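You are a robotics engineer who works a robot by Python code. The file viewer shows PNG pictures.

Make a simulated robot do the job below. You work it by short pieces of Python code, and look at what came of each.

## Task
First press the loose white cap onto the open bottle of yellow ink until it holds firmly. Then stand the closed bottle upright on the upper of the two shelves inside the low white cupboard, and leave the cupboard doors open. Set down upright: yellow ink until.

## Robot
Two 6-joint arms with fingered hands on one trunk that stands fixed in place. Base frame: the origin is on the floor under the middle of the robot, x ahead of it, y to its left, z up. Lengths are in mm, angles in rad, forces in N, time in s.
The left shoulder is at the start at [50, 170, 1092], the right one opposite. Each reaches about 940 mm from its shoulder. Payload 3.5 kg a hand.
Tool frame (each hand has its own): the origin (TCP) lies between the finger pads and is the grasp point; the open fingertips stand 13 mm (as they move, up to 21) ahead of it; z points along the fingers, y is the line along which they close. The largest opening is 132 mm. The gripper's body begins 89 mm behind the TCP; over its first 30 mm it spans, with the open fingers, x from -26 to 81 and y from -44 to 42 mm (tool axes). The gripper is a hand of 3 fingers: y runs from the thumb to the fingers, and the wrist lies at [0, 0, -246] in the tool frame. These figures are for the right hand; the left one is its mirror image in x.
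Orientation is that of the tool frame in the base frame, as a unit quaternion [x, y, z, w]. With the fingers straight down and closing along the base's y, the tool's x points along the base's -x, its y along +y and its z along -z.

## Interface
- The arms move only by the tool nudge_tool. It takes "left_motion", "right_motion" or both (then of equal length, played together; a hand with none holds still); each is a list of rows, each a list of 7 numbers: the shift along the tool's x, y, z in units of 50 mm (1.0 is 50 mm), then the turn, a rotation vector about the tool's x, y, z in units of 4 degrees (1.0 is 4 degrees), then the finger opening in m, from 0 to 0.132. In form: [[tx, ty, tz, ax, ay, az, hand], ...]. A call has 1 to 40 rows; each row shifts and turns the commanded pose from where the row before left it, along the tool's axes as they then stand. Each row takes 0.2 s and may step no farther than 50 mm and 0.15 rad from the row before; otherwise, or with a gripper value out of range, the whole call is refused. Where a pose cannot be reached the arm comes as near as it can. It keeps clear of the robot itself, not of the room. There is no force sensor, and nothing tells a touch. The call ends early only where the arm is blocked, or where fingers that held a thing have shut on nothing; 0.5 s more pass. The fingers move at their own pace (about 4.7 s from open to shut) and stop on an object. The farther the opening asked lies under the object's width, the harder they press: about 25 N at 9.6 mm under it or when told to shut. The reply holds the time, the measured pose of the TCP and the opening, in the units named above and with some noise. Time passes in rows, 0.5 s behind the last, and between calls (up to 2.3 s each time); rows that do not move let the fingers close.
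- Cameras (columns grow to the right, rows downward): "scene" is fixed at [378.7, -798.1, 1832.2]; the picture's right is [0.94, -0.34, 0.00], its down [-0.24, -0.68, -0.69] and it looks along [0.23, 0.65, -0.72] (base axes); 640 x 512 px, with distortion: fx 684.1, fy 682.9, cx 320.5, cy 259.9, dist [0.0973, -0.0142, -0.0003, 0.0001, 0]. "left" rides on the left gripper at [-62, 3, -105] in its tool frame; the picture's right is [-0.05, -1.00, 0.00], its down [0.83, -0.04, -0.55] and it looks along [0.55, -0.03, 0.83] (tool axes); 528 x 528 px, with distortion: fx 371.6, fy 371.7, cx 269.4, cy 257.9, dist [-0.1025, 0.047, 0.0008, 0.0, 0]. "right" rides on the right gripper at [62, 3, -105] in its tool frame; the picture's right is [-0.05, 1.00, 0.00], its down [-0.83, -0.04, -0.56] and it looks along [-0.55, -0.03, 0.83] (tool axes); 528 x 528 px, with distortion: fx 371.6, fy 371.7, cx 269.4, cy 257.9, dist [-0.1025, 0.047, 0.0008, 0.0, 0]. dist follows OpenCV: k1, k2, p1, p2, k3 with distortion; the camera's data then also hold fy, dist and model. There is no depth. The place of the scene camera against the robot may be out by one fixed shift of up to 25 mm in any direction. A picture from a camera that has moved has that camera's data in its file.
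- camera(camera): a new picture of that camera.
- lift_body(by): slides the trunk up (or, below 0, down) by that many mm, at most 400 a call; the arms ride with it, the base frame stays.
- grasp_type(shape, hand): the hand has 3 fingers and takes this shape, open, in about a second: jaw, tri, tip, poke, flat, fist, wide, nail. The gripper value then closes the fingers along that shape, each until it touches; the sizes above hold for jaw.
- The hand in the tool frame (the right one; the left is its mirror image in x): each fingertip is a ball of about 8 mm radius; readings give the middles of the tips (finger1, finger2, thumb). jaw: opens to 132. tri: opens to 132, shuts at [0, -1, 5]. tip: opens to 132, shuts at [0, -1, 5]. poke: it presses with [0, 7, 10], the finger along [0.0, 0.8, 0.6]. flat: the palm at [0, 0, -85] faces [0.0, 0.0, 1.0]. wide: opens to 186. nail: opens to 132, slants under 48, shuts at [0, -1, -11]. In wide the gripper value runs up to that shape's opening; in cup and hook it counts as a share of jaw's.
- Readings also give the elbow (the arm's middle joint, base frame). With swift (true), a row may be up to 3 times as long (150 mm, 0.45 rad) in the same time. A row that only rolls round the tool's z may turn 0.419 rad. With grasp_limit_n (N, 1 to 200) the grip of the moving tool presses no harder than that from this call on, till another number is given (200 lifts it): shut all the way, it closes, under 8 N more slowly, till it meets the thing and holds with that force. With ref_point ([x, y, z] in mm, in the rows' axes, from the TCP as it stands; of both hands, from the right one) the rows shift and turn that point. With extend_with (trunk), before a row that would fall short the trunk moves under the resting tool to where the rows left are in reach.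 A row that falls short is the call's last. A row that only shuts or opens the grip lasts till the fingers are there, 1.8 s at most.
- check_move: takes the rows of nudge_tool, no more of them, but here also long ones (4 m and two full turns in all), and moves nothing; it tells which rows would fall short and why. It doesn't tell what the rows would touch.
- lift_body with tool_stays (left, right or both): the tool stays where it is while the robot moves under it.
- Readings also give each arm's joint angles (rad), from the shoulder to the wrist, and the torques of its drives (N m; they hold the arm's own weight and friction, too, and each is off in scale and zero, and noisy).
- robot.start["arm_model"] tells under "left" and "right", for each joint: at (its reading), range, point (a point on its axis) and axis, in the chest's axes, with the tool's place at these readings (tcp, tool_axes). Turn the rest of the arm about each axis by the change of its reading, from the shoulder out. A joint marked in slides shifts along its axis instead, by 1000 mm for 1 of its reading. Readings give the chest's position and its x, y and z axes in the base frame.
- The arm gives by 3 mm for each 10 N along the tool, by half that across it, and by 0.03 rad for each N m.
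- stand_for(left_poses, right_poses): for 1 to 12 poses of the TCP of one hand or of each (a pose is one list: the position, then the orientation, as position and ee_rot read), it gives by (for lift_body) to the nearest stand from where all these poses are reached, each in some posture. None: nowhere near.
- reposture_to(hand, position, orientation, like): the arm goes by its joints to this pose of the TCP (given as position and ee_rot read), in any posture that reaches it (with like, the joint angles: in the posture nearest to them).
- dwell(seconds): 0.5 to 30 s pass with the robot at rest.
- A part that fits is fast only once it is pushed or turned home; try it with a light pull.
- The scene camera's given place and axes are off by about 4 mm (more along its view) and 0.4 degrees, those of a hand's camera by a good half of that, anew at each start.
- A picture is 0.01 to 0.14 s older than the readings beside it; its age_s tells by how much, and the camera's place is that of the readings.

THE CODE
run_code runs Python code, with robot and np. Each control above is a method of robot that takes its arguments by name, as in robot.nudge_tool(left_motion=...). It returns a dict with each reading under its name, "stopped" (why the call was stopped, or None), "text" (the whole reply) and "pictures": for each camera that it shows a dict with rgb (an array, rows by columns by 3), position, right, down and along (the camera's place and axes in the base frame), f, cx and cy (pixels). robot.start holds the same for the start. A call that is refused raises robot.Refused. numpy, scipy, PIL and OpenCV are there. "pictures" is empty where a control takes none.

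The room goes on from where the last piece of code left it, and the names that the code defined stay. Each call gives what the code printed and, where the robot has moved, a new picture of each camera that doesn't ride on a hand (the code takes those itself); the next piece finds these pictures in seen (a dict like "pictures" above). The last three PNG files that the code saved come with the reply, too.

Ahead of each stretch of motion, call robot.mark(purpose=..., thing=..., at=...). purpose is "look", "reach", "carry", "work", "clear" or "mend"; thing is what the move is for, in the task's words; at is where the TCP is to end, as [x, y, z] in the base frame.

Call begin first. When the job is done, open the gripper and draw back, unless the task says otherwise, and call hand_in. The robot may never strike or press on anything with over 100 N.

Request:
begin()

```text
The code runs in /workdir/runs/start0.
clock: 0.0
left_position: [631.0, 224.6, 1116.5]
left_ee_rot: [0.0, 1.0, 0.0, 0.0]
left_width: 132.0
left_shape: jaw
left_fingertips: [[-12.6, 73.4, 5.7], [12.2, 74.0, 5.1], [0.6, -75.2, 3.6]]
left_joint angles: [0.096, 2.007, 0.0, 0.223, 0.0, -2.007, 1.475]
left_joint torques: [0.27, 13.75, 0.36, 10.97, -0.04, 0.17, -0.05]
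left_elbow: [540.5, 215.1, 1321.8]
right_position: [581.9, -302.1, 1083.2]
right_ee_rot: [0.0, 1.0, 0.0, -0.001]
right_width: 131.9
right_shape: jaw
right_fingertips: [[11.7, 74.7, 4.6], [-11.8, 73.8, 4.8], [-0.4, -74.8, 4.0]]
right_joint angles: [0.244, 1.981, 0.0, 0.176, 0.0, -1.981, -1.815]
right_joint torques: [-0.85, 11.8, -0.38, 9.31, 0.07, -0.24, 0.09]
right_elbow: [491.1, -281.0, 1288.8]
trunk travel left (down, up): [-577.0, 133.0]
chest position: [1.4, -0.2, 1090.7]
chest axes: [[1.0, -0.0004, -0.001], [0.0004, 1.0, 0.0001], [0.001, -0.0001, 1.0]]
at 0 s; pictures: scene
```

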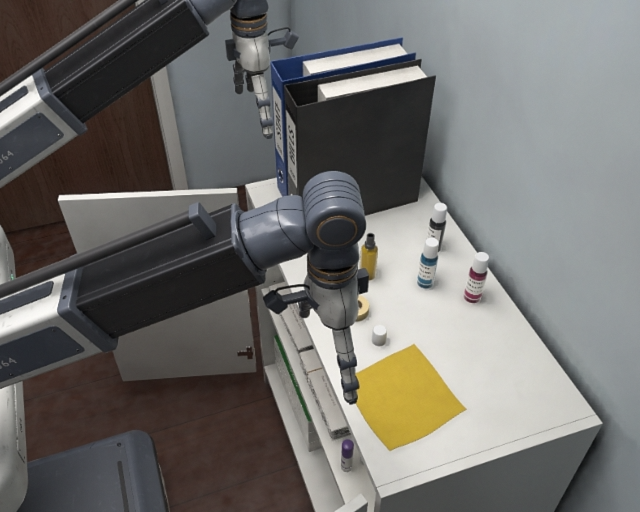

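```python
from PIL import Image
import cv2, json
print({k:v for k,v in robot.start.items() if k not in ('pictures','text')})
P={}
for c in ['scene','left','right']:
    r=robot.camera(camera=c)
    P[c]=r['pictures'][c]
    print(c,{k:v for k,v in P[c].items() if k!='rgb'})
    im=Image.fromarray(P[c]['rgb']); im.resize((im.width*2,im.height*2),Image.LANCZOS).save(c+'.png')
```

```text
{'stopped': None, 'clock': 0.0, 'left_position': [631.0, 224.6, 1116.5], 'left_ee_rot': [0.0, 1.0, 0.0, 0.0], 'left_width': 132.0, 'left_shape': 'jaw', 'left_fingertips': [[-12.6, 73.4, 5.7], [12.2, 74.0, 5.1], [0.6, -75.2, 3.6]], 'left_joint angles': [0.096, 2.007, 0.0, 0.223, 0.0, -2.007, 1.475], 'left_joint torques': [0.27, 13.75, 0.36, 10.97, -0.04, 0.17, -0.05], 'left_elbow': [540.5, 215.1, 1321.8], 'right_position': [581.9, -302.1, 1083.2], 'right_ee_rot': [0.0, 1.0, 0.0, -0.001], 'right_width': 131.9, 'right_shape': 'jaw', 'right_fingertips': [[11.7, 74.7, 4.6], [-11.8, 73.8, 4.8], [-0.4, -74.8, 4.0]], 'right_joint angles': [0.244, 1.981, 0.0, 0.176, 0.0, -1.981, -1.815], 'right_joint torques': [-0.85, 11.8, -0.38, 9.31, 0.07, -0.24, 0.09], 'right_elbow': [491.1, -281.0, 1288.8], 'trunk travel left (down, up)': [-577.0, 133.0], 'chest position': [1.4, -0.2, 1090.7], 'chest axes': [[1.0, -0.0004, -0.001], [0.0004, 1.0, 0.0001], [0.001, -0.0001, 1.0]], 'arm_model': {'left': {'at': [0.09529, 2.00783, 0.00017, 0.22358, 0.0, -2.00783, 1.47498], 'range': [[-1.8675, 1.8675], [0.66323, 2.40855], [0.0, 0.0], [0.0, 0.27925], [-2.86234, 2.86234], [-2.00713, 2.00713], [-3.00197, 3.00197]], 'point': [[49.0, 170.1, -129.2], [48.9, 170.1, 0.8], [319.3, 196.0, 128.0], [538.9, 217.0, 231.4], [538.9, 217.0, 231.4], [629.0, 225.6, 273.8], [629.1, 225.6, 208.8]], 'axis': [[-0.001, 0.0001, 1.0], [0.0952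, -0.9955, 0.0002], [0.0, 0.0, 0.0], [0.9015, 0.0863, 0.4242], [-0.9015, -0.0863, -0.4242], [0.0952, -0.9955, 0.0001], [-0.001, 0.0, 1.0]], 'slides': [False, False, False, True, False, False, False], 'tcp': [629.3, 225.6, 27.4], 'tool_axes': [[-1.0, 0.0004, -0.001], [0.0004, 1.0, 0.0], [0.001, 0.0, -1.0]]}, 'right': {'at': [0.24504, 1.9813, 0.0, 0.17698, 0.0, -1.9813, -1.81549], 'range': [[-1.8675, 1.8675], [0.66323, 2.40855], [0.0, 0.0], [0.0, 0.27925], [-2.86234, 2.86234], [-2.00713, 2.00713], [-3.00197, 3.00197]], 'point': [[49.0, -169.9, -129.2], [48.9, -169.9, 0.8], [315.6, -236.6, 120.8], [490.6, -280.4, 199.6], [490.6, -280.4, 199.6], [579.5, -302.7, 239.6], [579.6, -302.7, 174.6]], 'axis': [[0.001, -0.0001, -1.0], [-0.2427, -0.9701, -0.0002], [0.0, 0.0, 0.0], [0.8891, -0.2225, 0.4001], [0.8891, -0.2225, 0.4001], [-0.2427, -0.9701, -0.0001], [0.001, -0.0001, -1.0]], 'slides': [False, False, False, True, False, False, False], 'tcp': [579.8, -302.7, -6.7], 'tool_axes': [[-1.0, 0.0005, -0.001], [0.0005, 1.0, -0.0001], [0.001, -0.0001, -1.0]]}}}
scene {'position': array([ 378.7, -798.1, 1832.2]), 'right': array([ 0.9417, -0.3366,  0.    ]), 'down': array([-0.2432, -0.6805, -0.6912]), 'along': array([ 0.2326,  0.6509, -0.7226]), 'f': 684.1, 'cx': 320.5, 'cy': 259.9, 'fy': 682.9, 'dist': array([ 0.0973, -0.0142, -0.0003,  0.0001,  0.    ]), 'model': 'radial', 'age_s': 0.1}
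left {'position': array([ 694.4,  226.7, 1222.4]), 'right': array([ 5.130e-02, -9.987e-01,  5.000e-04]), 'down': array([-0.8299, -0.0424,  0.5564]), 'along': array([-0.5556, -0.029 , -0.8309]), 'f': 371.6, 'cx': 269.4, 'cy': 257.9, 'fy': 371.7, 'dist': array([-0.1025,  0.047 ,  0.0008,  0.    ,  0.    ]), 'model': 'radial', 'age_s': 0.134}
right {'position': array([ 519.1, -299.8, 1186.6]), 'right': array([5.180e-02, 9.987e-01, 2.000e-04]), 'down': array([ 0.8315, -0.0431,  0.554 ]), 'along': array([ 0.5532, -0.0286, -0.8325]), 'f': 371.6, 'cx': 269.4, 'cy': 257.9, 'fy': 371.7, 'dist': array([-0.1025,  0.047 ,  0.0008,  0.    ,  0.    ]), 'model': 'radial', 'age_s': 0.114}
at 0 s; pictures: scene.png, left.png, right.png
```

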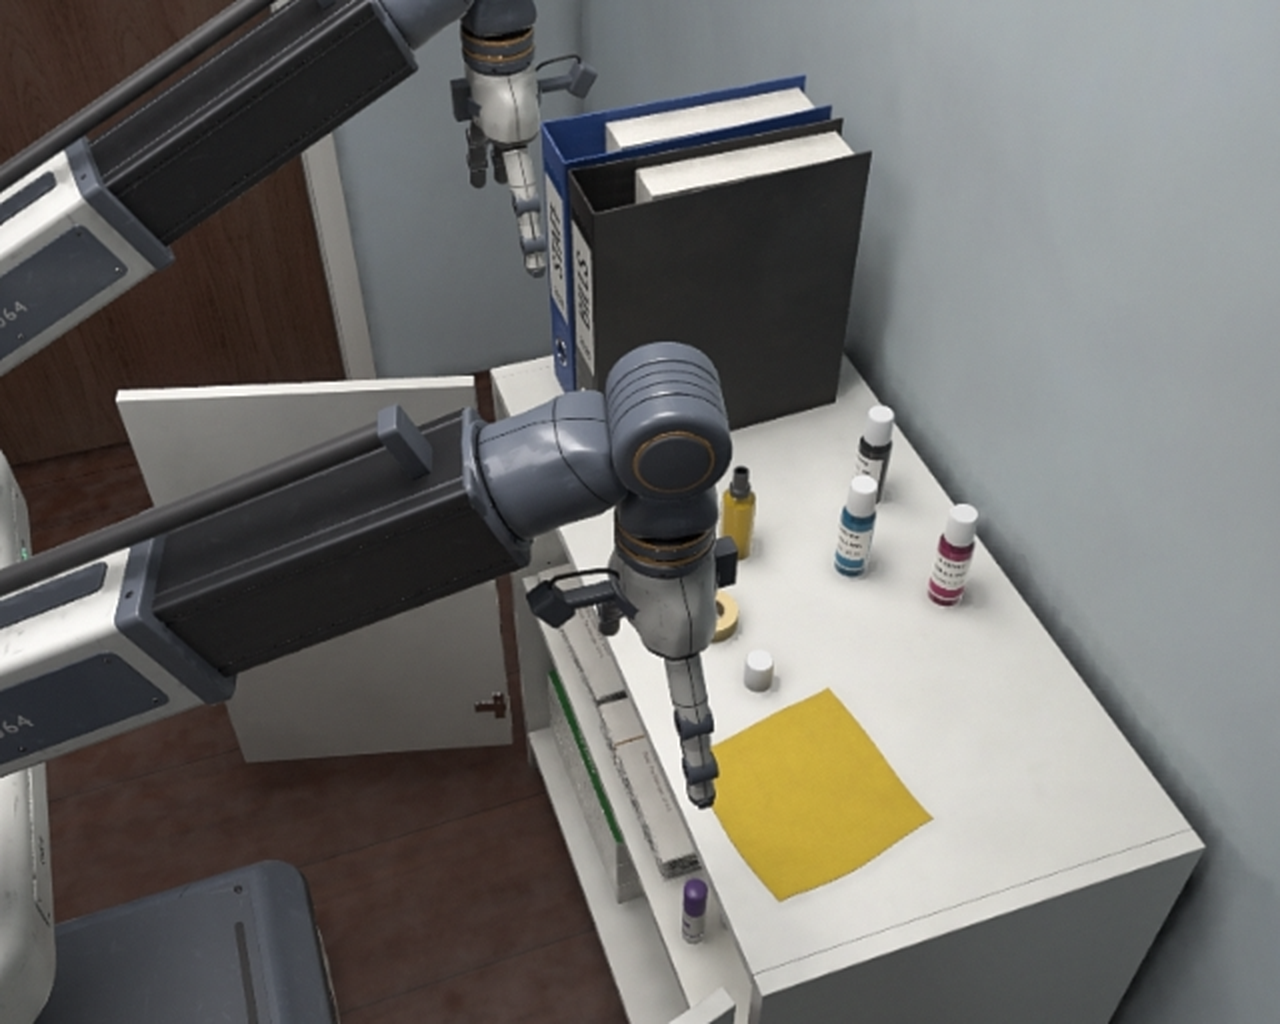

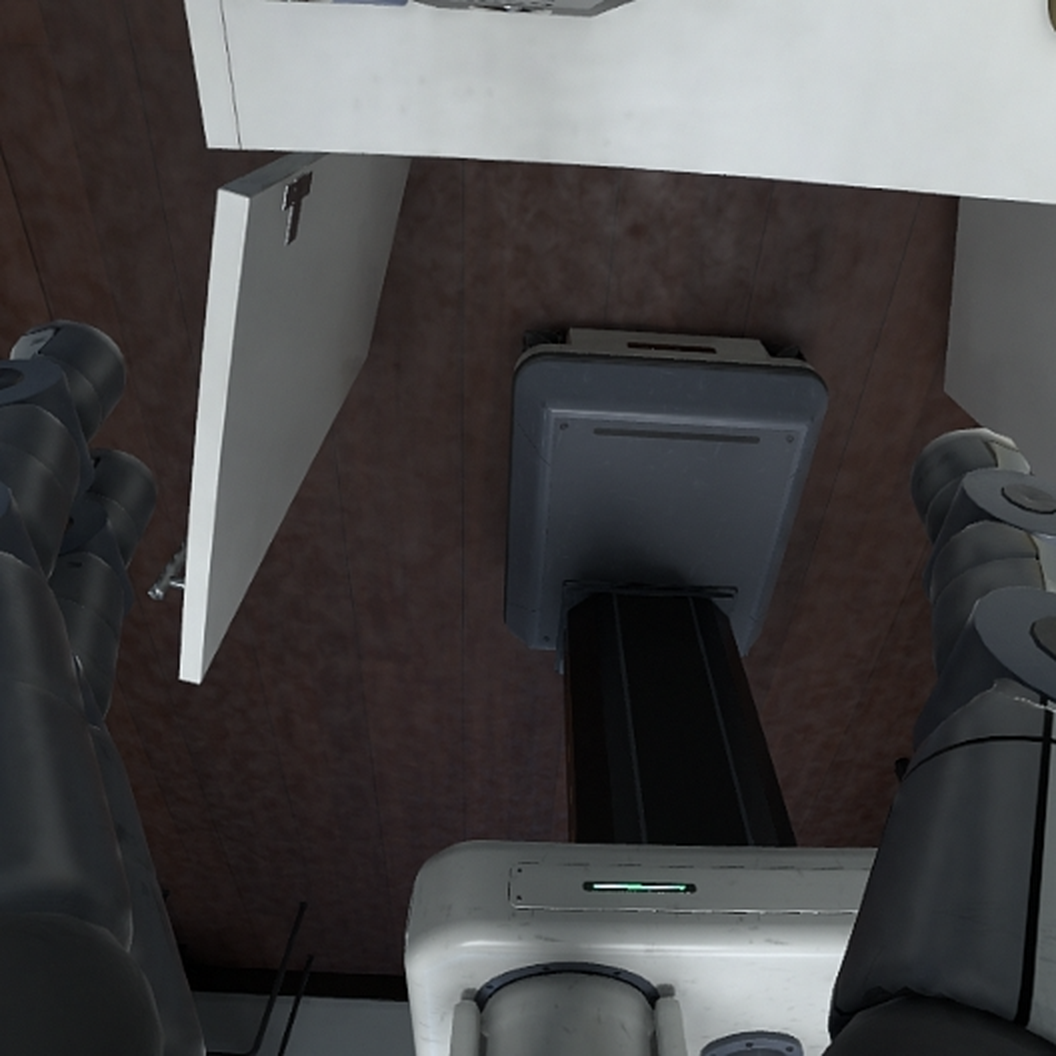

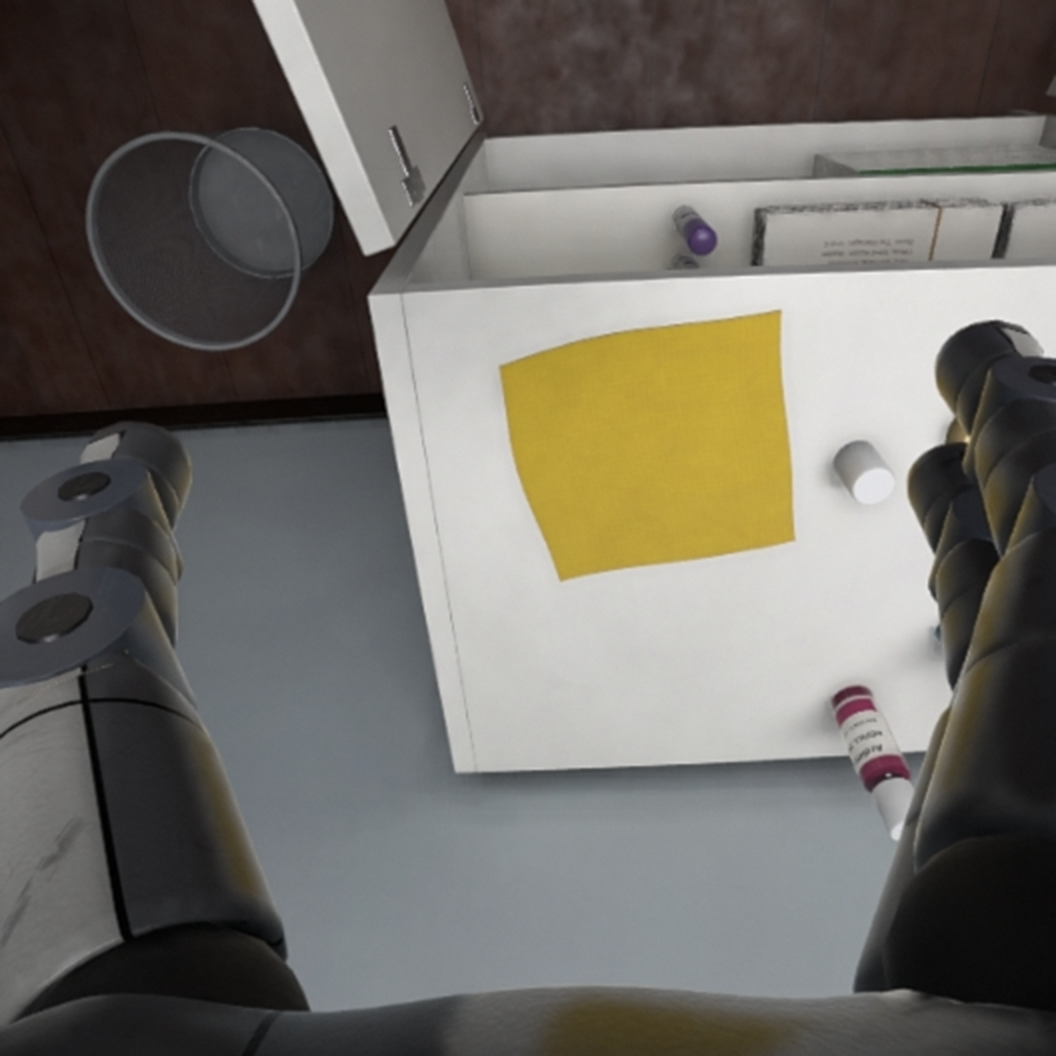

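```python
def K(c): return np.array([[c['f'],0,c['cx']],[0,c.get('fy',c['f']),c['cy']],[0,0,1]])
def Rc(c): return np.array([c['right'],c['down'],c['along']],float)
def ray(c,u,v):
    p=cv2.undistortPoints(np.array([[[u,v]]],float),K(c),np.array(c['dist'],float))[0,0]
    d=Rc(c).T@np.array([p[0],p[1],1]); return np.array(c['position'],float),d/np.linalg.norm(d)
def proj(c,X):
    X=np.atleast_2d(np.array(X,float)); q=(X-c['position'])@Rc(c).T
    return cv2.projectPoints(q,np.zeros(3),np.zeros(3),K(c),np.array(c['dist'],float))[0][:,0]
def onz(c,u,v,z):
    o,d=ray(c,u,v); return o+d*(z-o[2])/d[2]
def tri(*obs):
    A=np.zeros((3,3));b=np.zeros(3);rs=[]
    for c,u,v in obs:
        o,d=ray(c,u,v);M=np.eye(3)-np.outer(d,d);A+=M;b+=M@o;rs.append((o,M))
    X=np.linalg.solve(A,b); return X.round(1),[round(float(np.linalg.norm(M@(X-o))),1) for o,M in rs]
def crop(c,box,s,name,grid=True):
    from PIL import ImageDraw
    im=Image.fromarray(c['rgb']).crop(box); im=im.resize((im.width*s,im.height*s),Image.BICUBIC)
    d=ImageDraw.Draw(im)
    if grid:
        st=10 if s>=5 else 20
        for u in range((box[0]//st+1)*st,box[2],st):
            x=(u-box[0]+.5)*s; d.line([x,0,x,8],fill='red'); d.text((x+2,8),str(u),fill='red')
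        for v in range((box[1]//st+1)*st,box[3],st):
            y=(v-box[1]+.5)*s; d.line([0,y,8,y],fill='red'); d.text((10,y-4),str(v),fill='red')
    im.save(name)
S,L,R=P['scene'],P['left'],P['right']
h=lambda x:x/2-.25
for n,a,b in [('cloth1',(828,688),(795,541)),('cloth2',(934,819),(561,581)),('cloth3',(781,900),(499,366)),('corner back',(1205,847),(455,772)),('corner front',(762,994),(369,295)),('cap top',(759,660),(872,485)),('purple top',(695,888),(702,240)),('purple bot',(692,936),(686,217)),('red bot',(945,597),(851,699))]:
    print(n,tri((S,h(a[0]),h(a[1])),(R,h(b[0]),h(b[1]))))
print(tri((S,h(491),h(369)),(L,h(207),h(147))))
print(tri((S,h(118),h(391)),(L,h(180),h(680))),tri((S,h(473),h(377)),(L,h(218),h(189))))
crop(S,(330,190,510,360),6,'a.png'); crop(S,(250,270,400,512),5,'b.png'); crop(R,(200,40,528,280),4,'c.png')
```

```text
cloth1 (array([ 784.4, -157.2,  832.8]), [5.2, 5.2])
cloth2 (array([ 815.7, -299.6,  820.3]), [3.3, 3.3])
cloth3 (array([ 663.8, -327.6,  830.4]), [0.9, 0.9])
corner back (array([1016.4, -391. ,  810.6]), [4.2, 4.2])
corner front (array([ 623. , -389.7,  823.6]), [1.3, 1.3])
cap top (array([ 723.7, -135.7,  871.5]), [6.5, 6.5])
purple top (array([ 655.7, -183.3,  609. ]), [1.8, 1.8])
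purple bot (array([ 660.2, -175.9,  495.7]), [3.4, 3.4])
red bot (array([947.1, -83.8, 812.8]), [5.8, 5.8])
(array([631.8, 398.8, 813. ]), [8.6, 8.6])
(array([226. , 508. , 801.1]), [8.0, 8.0]) (array([610. , 399.6, 806. ]), [8.7, 8.7])
at 0 s; pictures: a.png, b.png, c.png
```

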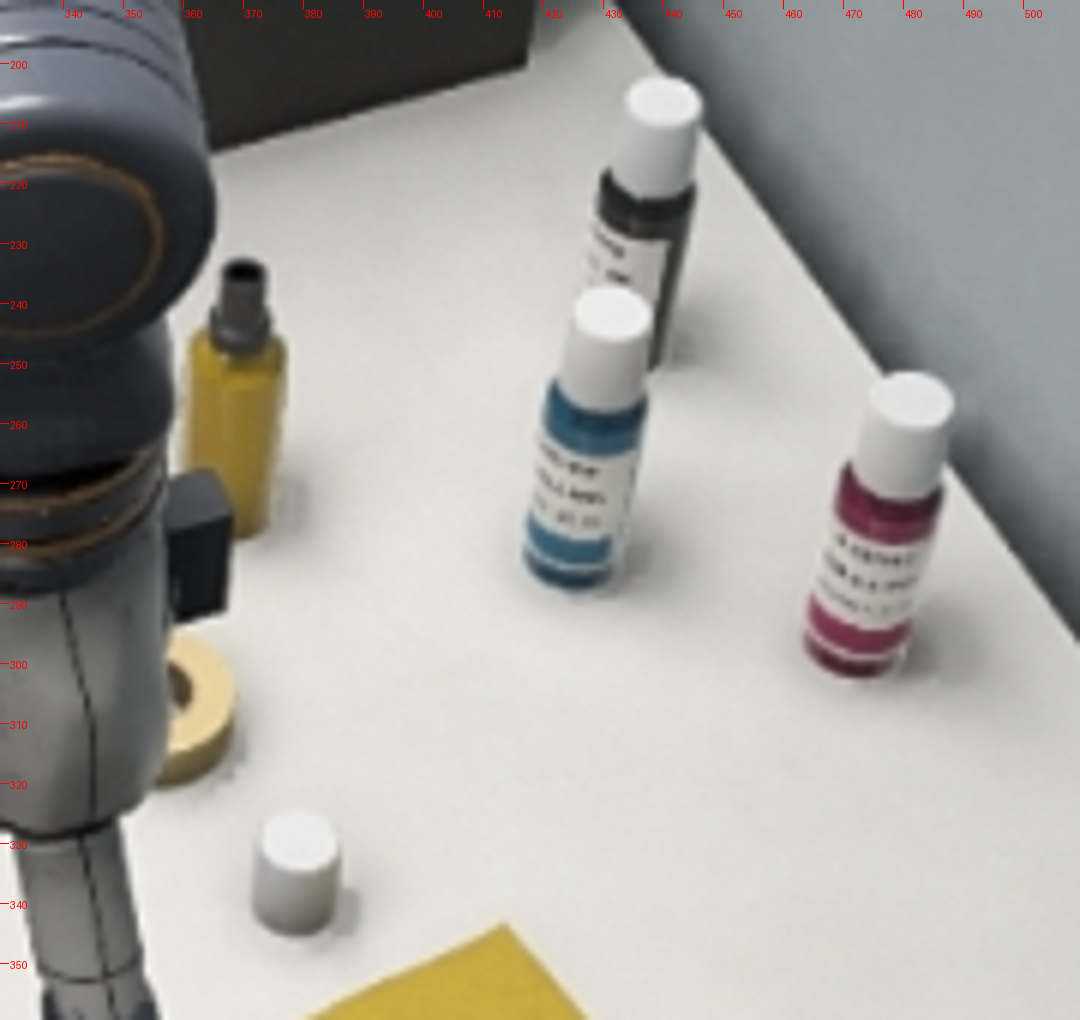

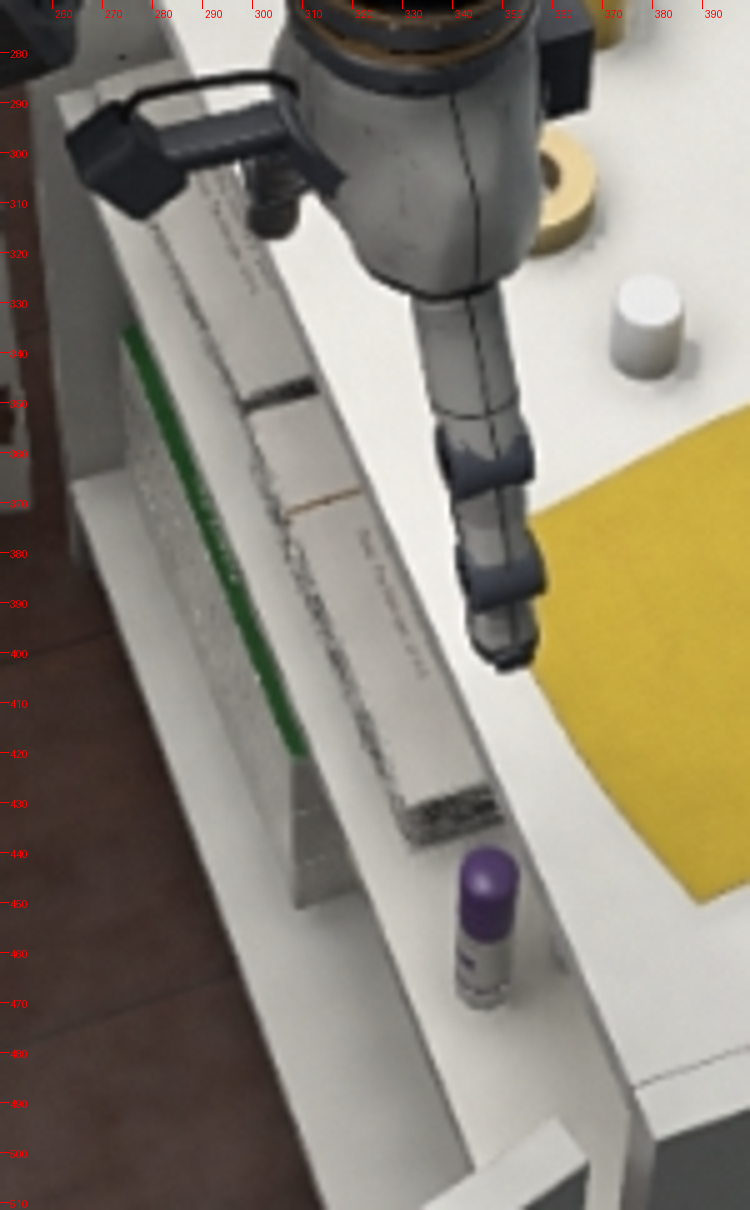

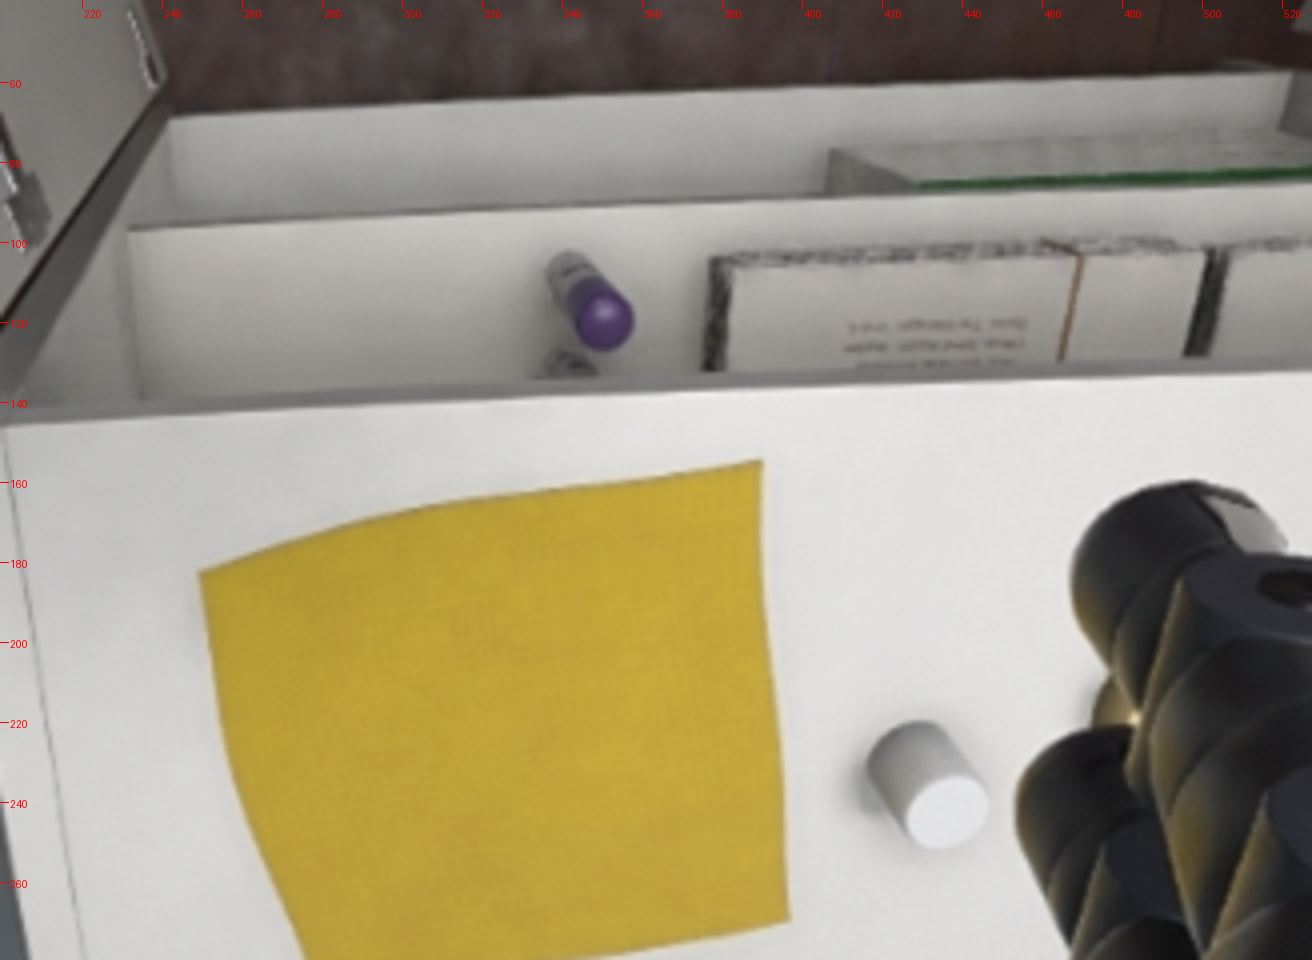

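```python
def avg(cam,n=6):
    ps=[robot.camera(camera=cam)['pictures'][cam] for i in range(n)]
    c=dict(ps[0]); c['rgb']=np.mean([p['rgb'].astype(float) for p in ps],0).round().astype(np.uint8)
    for k in ['position','right','down','along']: c[k]=np.mean([p[k] for p in ps],0)
    return c
S,L,R=avg('scene'),avg('left'),avg('right')
def montage(items,name,cols=3):
    ims=[]
    for c,(u,v),r,s in items:
        u=int(round(u));v=int(round(v))
        crop(c,(u-r,v-r,u+r,v+r),s,'/tmp/_t.png'); ims.append(Image.open('/tmp/_t.png').copy())
    w=max(i.width for i in ims)+4;hh=max(i.height for i in ims)+4
    M=Image.new('RGB',(w*cols,hh*((len(ims)+cols-1)//cols)))
    for k,i in enumerate(ims): M.paste(i,((k%cols)*w,(k//cols)*hh))
    M.save(name)
print(proj(S,[[582.3,-376.9,1079.2],[630.4,149.4,1112.9],[581.9,-302.1,1083.2+246],R['position'],L['position']]))
montage([(S,p,16,10) for p in [(350,396),(267,131),(414,344),(467,409),(390,450),(602,423),(381,497),(245,184),(59,195),(236,188),(370,240),(379,335)]],'a.png',4)
montage([(R,p,16,10) for p in [(397,270),(280,290),(250,183),(227,386),(184,147),(432,236)]]+[(L,p,16,10) for p in [(103,73),(90,340),(109,94)]],'b.png',3)
```

```text
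[[360.16257078 405.97630494]
 [273.45313018 140.15316297]
 [343.26405942 223.32411613]
 [290.97349818 320.48722026]
 [292.66040261  54.16710696]]
at 0 s; pictures: a.png, _t.png, b.png
```

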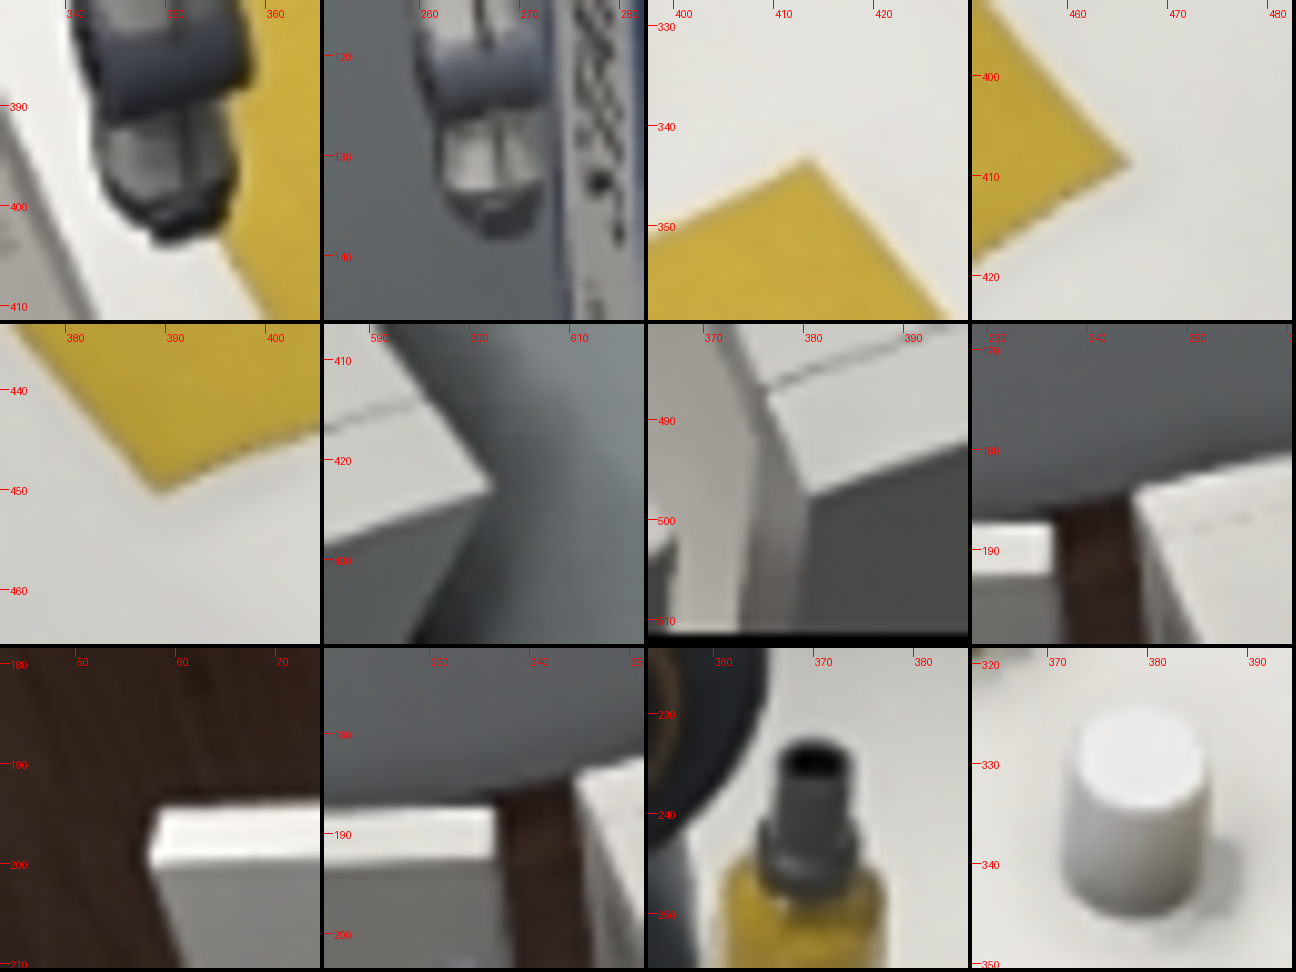

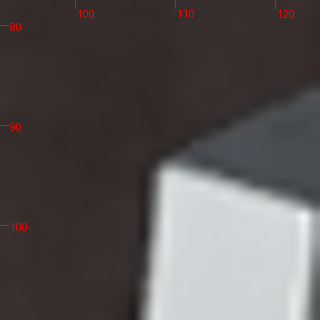

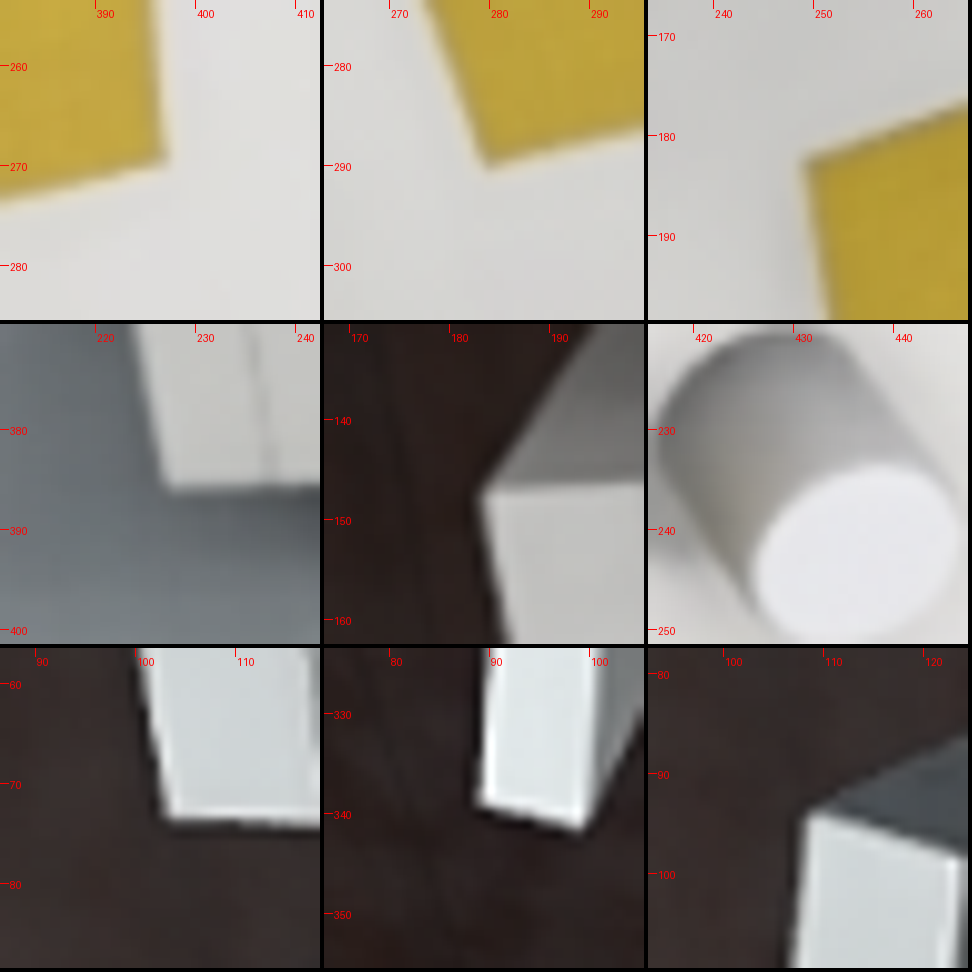

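```python
from scipy.optimize import least_squares
from scipy.spatial.transform import Rotation as Rot
def adj(c,p):
    d=dict(c); Q=Rot.from_rotvec(p[3:6]).as_matrix()
    d['position']=np.array(c['position'])+p[:3]
    for k in ['right','down','along']: d[k]=Q@np.array(c[k])
    return d
# name, scene px, other cam, px, z class
M=[('cloth1',(413.5,343),'R',(397.3,269.7),'c'),('cloth2',(466.5,408.8),'R',(279.6,290.5),'c'),('cloth3',(389.5,450.7),'R',(249,182.3),'c'),
('back',(602.5,423),'R',(227,386.2),'t'),('frontR',(380.6,497.6),'R',(183.2,147.2),'t'),('frontL',(244.5,184.2),'L',(103.1,73.7),'t'),
('d1',(58.5,194.3),'L',(88.7,339.3),'d'),('d2',(57.2,200.3),'L',(99.4,341.6),'d'),('d3',(236.5,187.3),'L',(108.4,93.7),'d'),('d4',(236.5,192.3),'L',(123.6,98.3),'d'),
('captop',(379.3,329.5),'R',(436.2,242.6),None),('capbot',(378.3,340.3),'R',(426.7,229),'t')]
known=[((350.2,396.3),(582.3,-376.9,1079.2)),((267.3,132.8),(630.4,149.4,1112.9))]
def res(x):
    cs={'S':adj(S,x[:6]),'R':adj(R,x[6:12]),'L':adj(L,x[12:18])}
    zt,zd=x[18:20]; X=x[20:].reshape(-1,3); r=[]
    r+=list(x[:3]/15)+list(x[3:6]/.005)+list(x[6:9]/2)+list(x[9:12]/.004)+list(x[12:15]/2)+list(x[15:18]/.004)
    for m,p in zip(M,X):
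        r+=list((proj(cs['S'],p)[0]-m[1])/.5)+list((proj(cs[m[2]],p)[0]-m[3])/.5)
        if m[4]: r.append((p[2]-{'c':zt+1.5,'t':zt,'d':zd}[m[4]])/(1 if m[4]=='c' else .2))
    for uv,p in known: r+=list((proj(cs['S'],p)[0]-uv)/1.)
    return np.array(r)
x0=np.r_[np.zeros(18),820,810,np.ravel([tri((S,*m[1]),({'R':R,'L':L}[m[2]],*m[3]))[0] for m in M])]
so=least_squares(res,x0,x_scale='jac'); x=so.x
np.set_printoptions(suppress=True,precision=3,linewidth=160)
sd=np.sqrt(np.diag(np.linalg.inv(so.jac.T@so.jac)))
print(so.cost,x[:20],sd[:20])
for m,p in zip(M,x[20:].reshape(-1,3)): print(m[0],p)
SA=x[:6].copy(); S2=adj(S,SA); R2=adj(R,x[6:12]); ZT=x[18]
for n,a,b in [('purple top',(347.3,444.5),(350.5,119.5)),('purple bot',(345.5,467),(342.5,108)),('paper',(329.5,431),(381,104.5)),('band',(307,372),(469.5,103)),('paper2',(298.5,352),(500.5,101.5)),('box',(308.5,451),(407,76.5))]:
    print(n,tri((S2,*a),(R2,*b)))
for n,uv in [('yellow',(366.7,273.5)),('blue',(424.5,281.5)),('red',(472,296)),('tape',(356,310)),('binder',(417.5,200.5)),('binder',(365,214.5))]:
    print(n,onz(S2,*uv,ZT))
for z in range(890,940,10): print(z,onz(S2,369.8,234.7,z),onz(S2,431.3,241.5,z),onz(S2,481.5,256.3,z))
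```

```text
5.2530232717232215 [  5.773 -12.168  -4.253  -0.003  -0.002  -0.      1.447   0.118   1.374   0.002  -0.002  -0.002  -2.196   0.403  -1.45   -0.001  -0.001   0.001 795.798
 795.065] [3.376 2.742 6.277 0.004 0.003 0.002 1.365 1.579 1.698 0.003 0.003 0.003 1.612 1.855 1.764 0.004 0.003 0.003 3.26  3.086]
cloth1 [ 809.085 -146.799  797.411]
cloth2 [ 834.975 -302.334  797.13 ]
cloth3 [ 678.907 -330.421  797.07 ]
back [1036.236 -398.25   795.798]
frontR [ 634.786 -397.465  795.804]
frontL [634.742 400.782 795.804]
d1 [230.451 503.538 795.09 ]
d2 [226.092 485.788 795.061]
d3 [614.422 398.514 795.059]
d4 [610.011 382.214 795.05 ]
captop [ 749.866 -118.392  828.828]
capbot [ 750.414 -117.793  795.797]
purple top (array([ 677.7, -167.7,  536.4]), [0.4, 0.4])
purple bot (array([ 679.5, -163.3,  430.6]), [1.2, 1.2])
paper (array([ 662. , -106.6,  498.6]), [0.8, 0.8])
band (array([668.6,  64.7, 480.3]), [0.3, 0.3])
paper2 (array([662.4, 108.4, 505.4]), [0.1, 0.1])
box (array([674.4,  77.6,  78.4]), [1.8, 1.8])
yellow [794.677  46.509 795.798]
blue [896.243 -12.695 795.798]
red [967.574 -78.668 795.798]
tape [738.3   -35.847 795.798]
binder [988.556 216.217 795.798]
binder [858.86  212.704 795.798]
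890 [802.293  61.989 890.   ] [907.288   4.602 890.   ] [978.832 -63.124 890.   ]
900 [797.838  52.69  900.   ] [901.714  -4.086 900.   ] [972.495 -71.09  900.   ]
910 [793.384  43.39  910.   ] [896.14  -12.774 910.   ] [966.159 -79.055 910.   ]
920 [788.929  34.09  920.   ] [890.566 -21.461 920.   ] [959.822 -87.021 920.   ]
930 [784.474  24.791 930.   ] [884.992 -30.149 930.   ] [953.485 -94.987 930.   ]
at 0 s; pictures: none, as the robot has not moved
```

```python
AM=robot.start['arm_model']
def fk(hand,q,cz=1090.7):
    m=AM[hand]; Rm=np.eye(3); t=np.zeros(3)
    for i in range(7):
        a=np.array(m['axis'][i],float); p=np.array(m['point'][i],float); d=q[i]-m['at'][i]
        if np.linalg.norm(a)<.5: continue
        a/=np.linalg.norm(a)
        if m['slides'][i]: t=t+Rm@(a*d*1000)
        else:
            Q=Rot.from_rotvec(a*d).as_matrix(); t=t+Rm@(p-Q@p); Rm=Rm@Q
    return Rm@np.array(m['tcp'])+t+np.array([1.4,-.2,cz]), Rm@np.array(m['tool_axes']).T
def ik(hand,p,Rm,q0,cz=1090.7):
    idx=[0,1,3,4,5,6]
    def f(x):
        q=np.zeros(7);q[idx]=x; pp,RR=fk(hand,q,cz)
        return np.r_[pp-p,300*Rot.from_matrix(RR@Rm.T).as_rotvec(),0.01*(x-np.array(q0)[idx])]
    s=least_squares(f,np.array(q0,float)[idx]); q=np.zeros(7); q[idx]=s.x; return q
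R0=np.diag([-1.,1,-1])
def ori(az,lean): # lean 0 = down, 90 = level, toward azimuth az
    return (Rot.from_euler('z',az,degrees=True)*Rot.from_euler('y',-lean,degrees=True)).as_matrix()@R0
qL=np.array(robot.start['left_joint angles']);qR=np.array(robot.start['right_joint angles'])
print(ori(0,90)[:,2])
for p,az,le in [((750,-118,820),10,23),((795,46,900),20,23),((795,46,945),20,23),((795,46,900),30,23),((795,46,945),30,23),((795,46,945),30,25)]:
    print('R',p,az,le,ik('right',np.array(p),ori(az,le),qR))
for p,az,le,cz in [((730,92,870),-35,75,1090),((795,46,849),-35,75,1090),((795,46,849),-35,78,1090),((570,0,880),-25,78,1090),((570,-270,500),-15,78,880),((700,-280,483),-15,78,880)]:
    for q0 in [[0,1.3,0,.1,1,-.7,1.5],[0,1.3,0,.1,-1,.7,1.5]]:
        print('L',p,az,le,ik('left',np.array(p),ori(az,le),q0,cz))
for uv in [(298,105),(435.5,76),(284,84),(271,61)]: print(onz(S2,*uv,ZT+318))
for uv in [(208,1),(297,7),(316,0),(135,0)]: print(onz(L,*uv,ZT))
print('door R',tri((S2,361,494),(R2,196,123.5)),tri((S2,367.5,501.5),(R2,183,127.5)))
print('shelf',onz(R2,232,97,430),onz(R2,400,89.5,430),onz(S2,344,503,430),onz(S2,261,289,430))
```

```text
[ 1.  0. -0.]
R (750, -118, 820) 10 23 [-0.058  1.496  0.     0.188  0.051 -1.098 -1.701]
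R (795, 46, 900) 20 23 [-0.273  1.621  0.     0.26   0.032 -1.222 -1.652]
R (795, 46, 945) 20 23 [-0.273  1.687  0.     0.264  0.031 -1.288 -1.65 ]
R (795, 46, 900) 30 23 [-0.249  1.621  0.     0.263  0.113 -1.236 -1.862]
R (795, 46, 945) 30 23 [-0.249  1.687  0.     0.267  0.111 -1.301 -1.854]
R (795, 46, 945) 30 25 [-0.246  1.683  0.     0.259  0.122 -1.264 -1.861]
L (730, 92, 870) -35 75 [ 0.12   1.258  0.     0.093  1.53  -0.702 -0.175]
L (730, 92, 870) -35 75 [ 0.12   1.259  0.     0.093 -1.612  0.702  2.967]
L (795, 46, 849) -35 75 [ 0.023  1.257  0.     0.158  1.56  -0.609 -0.174]
L (795, 46, 849) -35 75 [ 0.023  1.257  0.     0.158 -1.582  0.609  2.967]
L (795, 46, 849) -35 78 [ 0.026  1.235  0.     0.16   1.677 -0.625 -0.284]
L (795, 46, 849) -35 78 [ 0.026  1.235  0.     0.16  -1.464  0.625  2.858]
L (570, 0, 880) -25 78 [-0.222  1.093  0.    -0.072  2.456 -0.334 -0.958]
L (570, 0, 880) -25 78 [-0.222  1.093  0.    -0.072 -0.686  0.335  2.184]
L (570, -270, 500) -15 78 [-0.921  0.963  0.     0.158  1.147  0.717  0.7  ]
L (570, -270, 500) -15 78 [-0.921  0.963  0.     0.157 -1.994 -0.717  3.841]
L (700, -280, 483) -15 78 [-0.749  1.023  0.     0.246  1.035  0.562  0.722]
L (700, -280, 483) -15 78 [-0.749  1.023  0.     0.246  1.035  0.562  0.722]
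[ 708.701  211.697 1113.798]
[ 987.455  214.767 1113.798]
[ 705.608  286.183 1113.798]
[ 706.261  372.526 1113.798]
[706.7   286.946 795.798]
[705.806 200.017 795.798]
[712.777 182.084 795.798]
[705.047 358.332 795.798]
door R (array([ 610.2, -380.6,  792.8]), [1.3, 1.3]) (array([ 614.3, -395. ,  792.7]), [0.5, 0.5])
shelf [ 649.143 -377.567  430.   ] [650.098 -52.805 430.   ] [ 646.626 -236.182  430.   ] [648.348 393.075 430.   ]
at 0 s; pictures: none, as the robot has not moved
```

```python
from scipy.spatial.transform import Slerp
from math import comb
def pose(r,hand): return np.array(r[hand+'_position'],float),Rot.from_quat(r[hand+'_ee_rot']).as_matrix()
CMD={h_:pose(robot.start,h_) for h_ in ['left','right']}
def ease(n): 
    t=np.arange(1,n+1)/n; return .35*t+.65*(3*t*t-2*t**3)
def bez(pts,s):
    n=len(pts)-1; return sum(comb(n,i)*s**i*(1-s)**(n-i)*np.array(p,float) for i,p in enumerate(pts))
def path(a,b,n,via=(),lin=False):
    sl=Slerp([0,1],Rot.from_matrix([a[1],b[1]]))
    ss=np.arange(1,n+1)/n if lin else ease(n)
    return [(bez([a[0],*via,b[0]],s),sl(min(s,1)).as_matrix()) for s in ss]
def rows(a,ps,w):
    out=[];p,Rm=a; ws=np.broadcast_to(w,len(ps))
    for (p2,Q),wi in zip(ps,ws):
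        out.append([*(Rm.T@(p2-p)/50),*(Rot.from_matrix(Rm.T@Q).as_rotvec(degrees=True)/4),wi/1000]); p,Rm=p2,Q
    return [[float(v) for v in r] for r in out]
def spheres(hand,p,Rm,w,cz=1090.7):
    sx=1 if hand=='right' else -1; o=w/2+8
    l=[((12,o,5),10),((-12,o,5),10),((0,-o,5),10),((14,o,-25),14),((-14,o,-25),14),((0,-o,-25),14),((14,max(o*.8,35),-60),15),((-14,max(o*.8,35),-60),15),((0,-max(o*.8,35),-60),15),((0,18,-105),28),((0,-18,-105),28),((sx*68,3,-112),26),((0,0,-140),42),((-sx*40,0,-140),18),((0,0,-190),42),((0,0,-246),58)]
    out=[(p+Rm@np.array(c),r) for c,r in l]
    sh=np.array([50,-170*sx,cz]);wr=out[-1][0]
    out+=[(sh+(wr-sh)*t,65) for t in np.linspace(.2,.9,10)]
    return out
BOX={'binder':((703,198,796),(990,375,1116)),'top':((634,-400,776),(1036,400,797)),'sideR':((634,-400,0),(1036,-378,796)),'shelf':((646,-380,410),(1036,400,432)),'spray':((660,-185,430),(760,-145,552)),'paper':((658,-112,430),(980,380,505)),'tape':((708,-68,796),(765,-10,816))}
def clear(hand,ps,w,cz=1090.7):
    best={}
    for i,(p,Rm) in enumerate(ps):
        for j,(c,r) in enumerate(spheres(hand,p,Rm,w,cz)):
            for n,(lo,hi) in BOX.items():
                d=np.linalg.norm(c-np.clip(c,lo,hi))-r
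                if d<best.get(n,(80,))[0]: best[n]=(round(d),i,j)
    return best
def show(r):
    print('stopped',r['stopped'],'t',r['clock'],'chest',r['chest position'])
    for h_ in ['left','right']:
        if h_+'_position' not in r: continue
        p,Rm=pose(r,h_); print(h_,p,'err',(p-CMD[h_][0]).round(1),'rot',Rot.from_matrix(Rm@CMD[h_][1].T).as_rotvec(degrees=True).round(2),'w',r[h_+'_width'],'\n  q',r[h_+'_joint angles'],'\n  tq',r[h_+'_joint torques'],'\n  tips',r[h_+'_fingertips'])
def go(left=None,right=None,**kw):
    global last
    a={}
    for h_,v in (('left',left),('right',right)):
        if v: a[h_+'_motion']=rows(CMD[h_],*v)
    r=robot.nudge_tool(**a,**kw)
    for h_,v in (('left',left),('right',right)):
        if v: CMD[h_]=v[0][-1]
    last=r; show(r); return r
CAP=np.array([750.2,-118.2,ZT]);BOT=np.array([795,46.5,ZT])
RL=ori(-30,78);RR=ori(8,23)
preL=(BOT+[0,0,53]-RL[:,2]*75,RL); preR=(CAP+[0,0,24]-RR[:,2]*70,RR)
pl=path(CMD['left'],preL,20,via=[(610,130,1010)]); pr=path(CMD['right'],preR,20,via=[(690,-150,1010)])
print(preL[0],preR[0],clear('left',pl[:8],132),clear('left',pl[8:],90),clear('right',pr,60))
rl=rows(CMD['left'],pl,60);rr=rows(CMD['right'],pr,50)
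print(max(np.linalg.norm(r[3:6])*4*np.pi/180 for r in rl))
q=qL
for p,Q in pl: q=ik('left',p,Q,q); print(q)
print(robot.check_move(left_motion=rl,right_motion=rr)['text'])
```

```text
[731.467  83.181 864.391] [ 723.115 -122.007  884.233] {'binder': (32, 7, 1)} {'binder': (19, 2, 1), 'top': (45, 11, 3), 'tape': (55, 11, 2)} {'tape': (52, 19, 0), 'top': (68, 19, 0)}
0.09539436550794557
[ 0.091  2.004  0.     0.214  0.012 -1.976  1.474]
[ 0.088  2.001  0.     0.201  0.028 -1.933  1.47 ]
[ 0.084  1.996  0.     0.184  0.047 -1.878  1.463]
[ 0.08   1.987  0.     0.165  0.07  -1.811  1.453]
[ 0.076  1.973  0.     0.144  0.097 -1.731  1.438]
[ 0.073  1.953  0.     0.122  0.126 -1.64   1.418]
[ 0.07   1.926  0.     0.1    0.159 -1.537  1.391]
[ 0.067  1.889  0.     0.078  0.198 -1.423  1.355]
[ 0.066  1.843  0.     0.059  0.243 -1.299  1.308]
[ 0.065  1.786  0.     0.042  0.299 -1.167  1.247]
[ 0.065  1.721  0.     0.029  0.369 -1.031  1.167]
[ 0.066  1.649  0.     0.021  0.462 -0.898  1.061]
[ 0.067  1.573  0.     0.019  0.584 -0.775  0.922]
[ 0.068  1.498  0.     0.021  0.743 -0.671  0.745]
[ 0.069  1.427  0.     0.028  0.937 -0.596  0.532]
[ 0.07   1.365  0.     0.039  1.151 -0.554  0.301]
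[ 0.071  1.312  0.     0.051  1.354 -0.542  0.081]
[ 0.071  1.269  0.     0.064  1.523 -0.551 -0.103]
[ 0.071  1.236  0.     0.076  1.647 -0.57  -0.239]
[ 0.071  1.214  0.     0.085  1.728 -0.588 -0.329]
every row is in reach
left fingertips at the last pose, as now bent (base frame): [[774.0, 144.0, 877.0], [770.0, 147.0, 854.0], [696.0, 17.0, 865.0]]
right fingertips at the last pose, as now bent (base frame): [[703.0, -51.0, 876.0], [725.0, -48.0, 886.0], [735.0, -197.0, 882.0]]
at 0 s; pictures: scene
```

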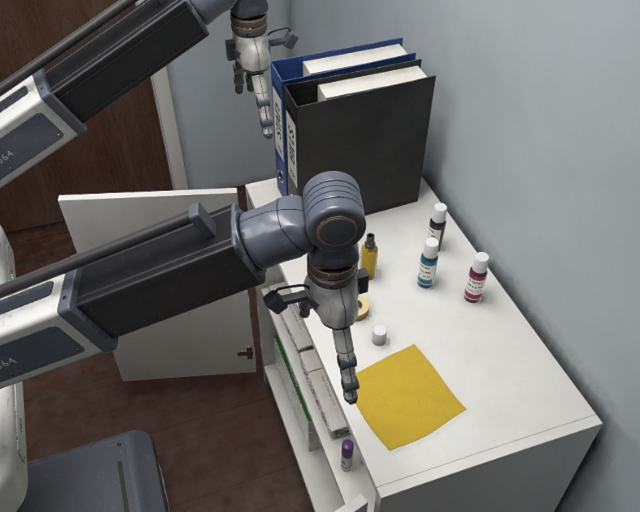

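```python
pl=path(CMD['left'],preL,20,via=[(603,112,1010)])
print(clear('left',pl[:8],132),clear('left',pl[8:],90))
robot.mark(purpose='reach',thing='open bottle of yellow ink',at=[795,46.5,849])
r=go(left=(pl,60))
L1=avg('left',4); S1=avg('scene',4)
print({k:v for k,v in L1.items() if k!='rgb'})
crop(L1,(0,0,528,528),2,'a.png')
```

```text
{'binder': (35, 7, 1)} {'binder': (28, 2, 1), 'top': (45, 11, 3), 'tape': (55, 11, 2)}
stopped None t 5.0 chest [1.3, -0.3, 1090.7]
left [730.3  83.4 868.3] err [-1.2  0.2  3.9] rot [ 0.21  0.31 -0.19] w 60.2 
  q [0.072, 1.223, 0.0, 0.082, 1.709, -0.588, -0.309] 
  tq [0.12, 12.31, 0.41, -8.19, 0.42, -0.09, -0.05] 
  tips [[-12.5, 37.9, 4.7], [11.7, 38.0, 6.0], [0.3, -39.3, 3.5]]
right [ 582.  -301.9 1082.9] err [ 0.1  0.2 -0.3] rot [-0.   -0.   -0.11] w 131.9 
  q [0.244, 1.981, 0.0, 0.176, 0.0, -1.981, -1.815] 
  tq [-1.1, 11.73, -0.11, 9.13, 0.02, -0.21, 0.09] 
  tips [[11.7, 74.7, 4.6], [-11.8, 73.8, 4.8], [-0.4, -74.8, 4.0]]
{'position': array([655.3, 130.4, 950.4]), 'right': array([-0.493, -0.869,  0.048]), 'down': array([-0.643,  0.326, -0.693]), 'along': array([ 0.587, -0.372, -0.719]), 'f': 371.6, 'cx': 269.4, 'cy': 257.9, 'fy': 371.7, 'dist': array([-0.102,  0.047,  0.001,  0.   ,  0.   ]), 'model': 'radial', 'age_s': 0.103}
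at 5 s; pictures: scene, a.png
```

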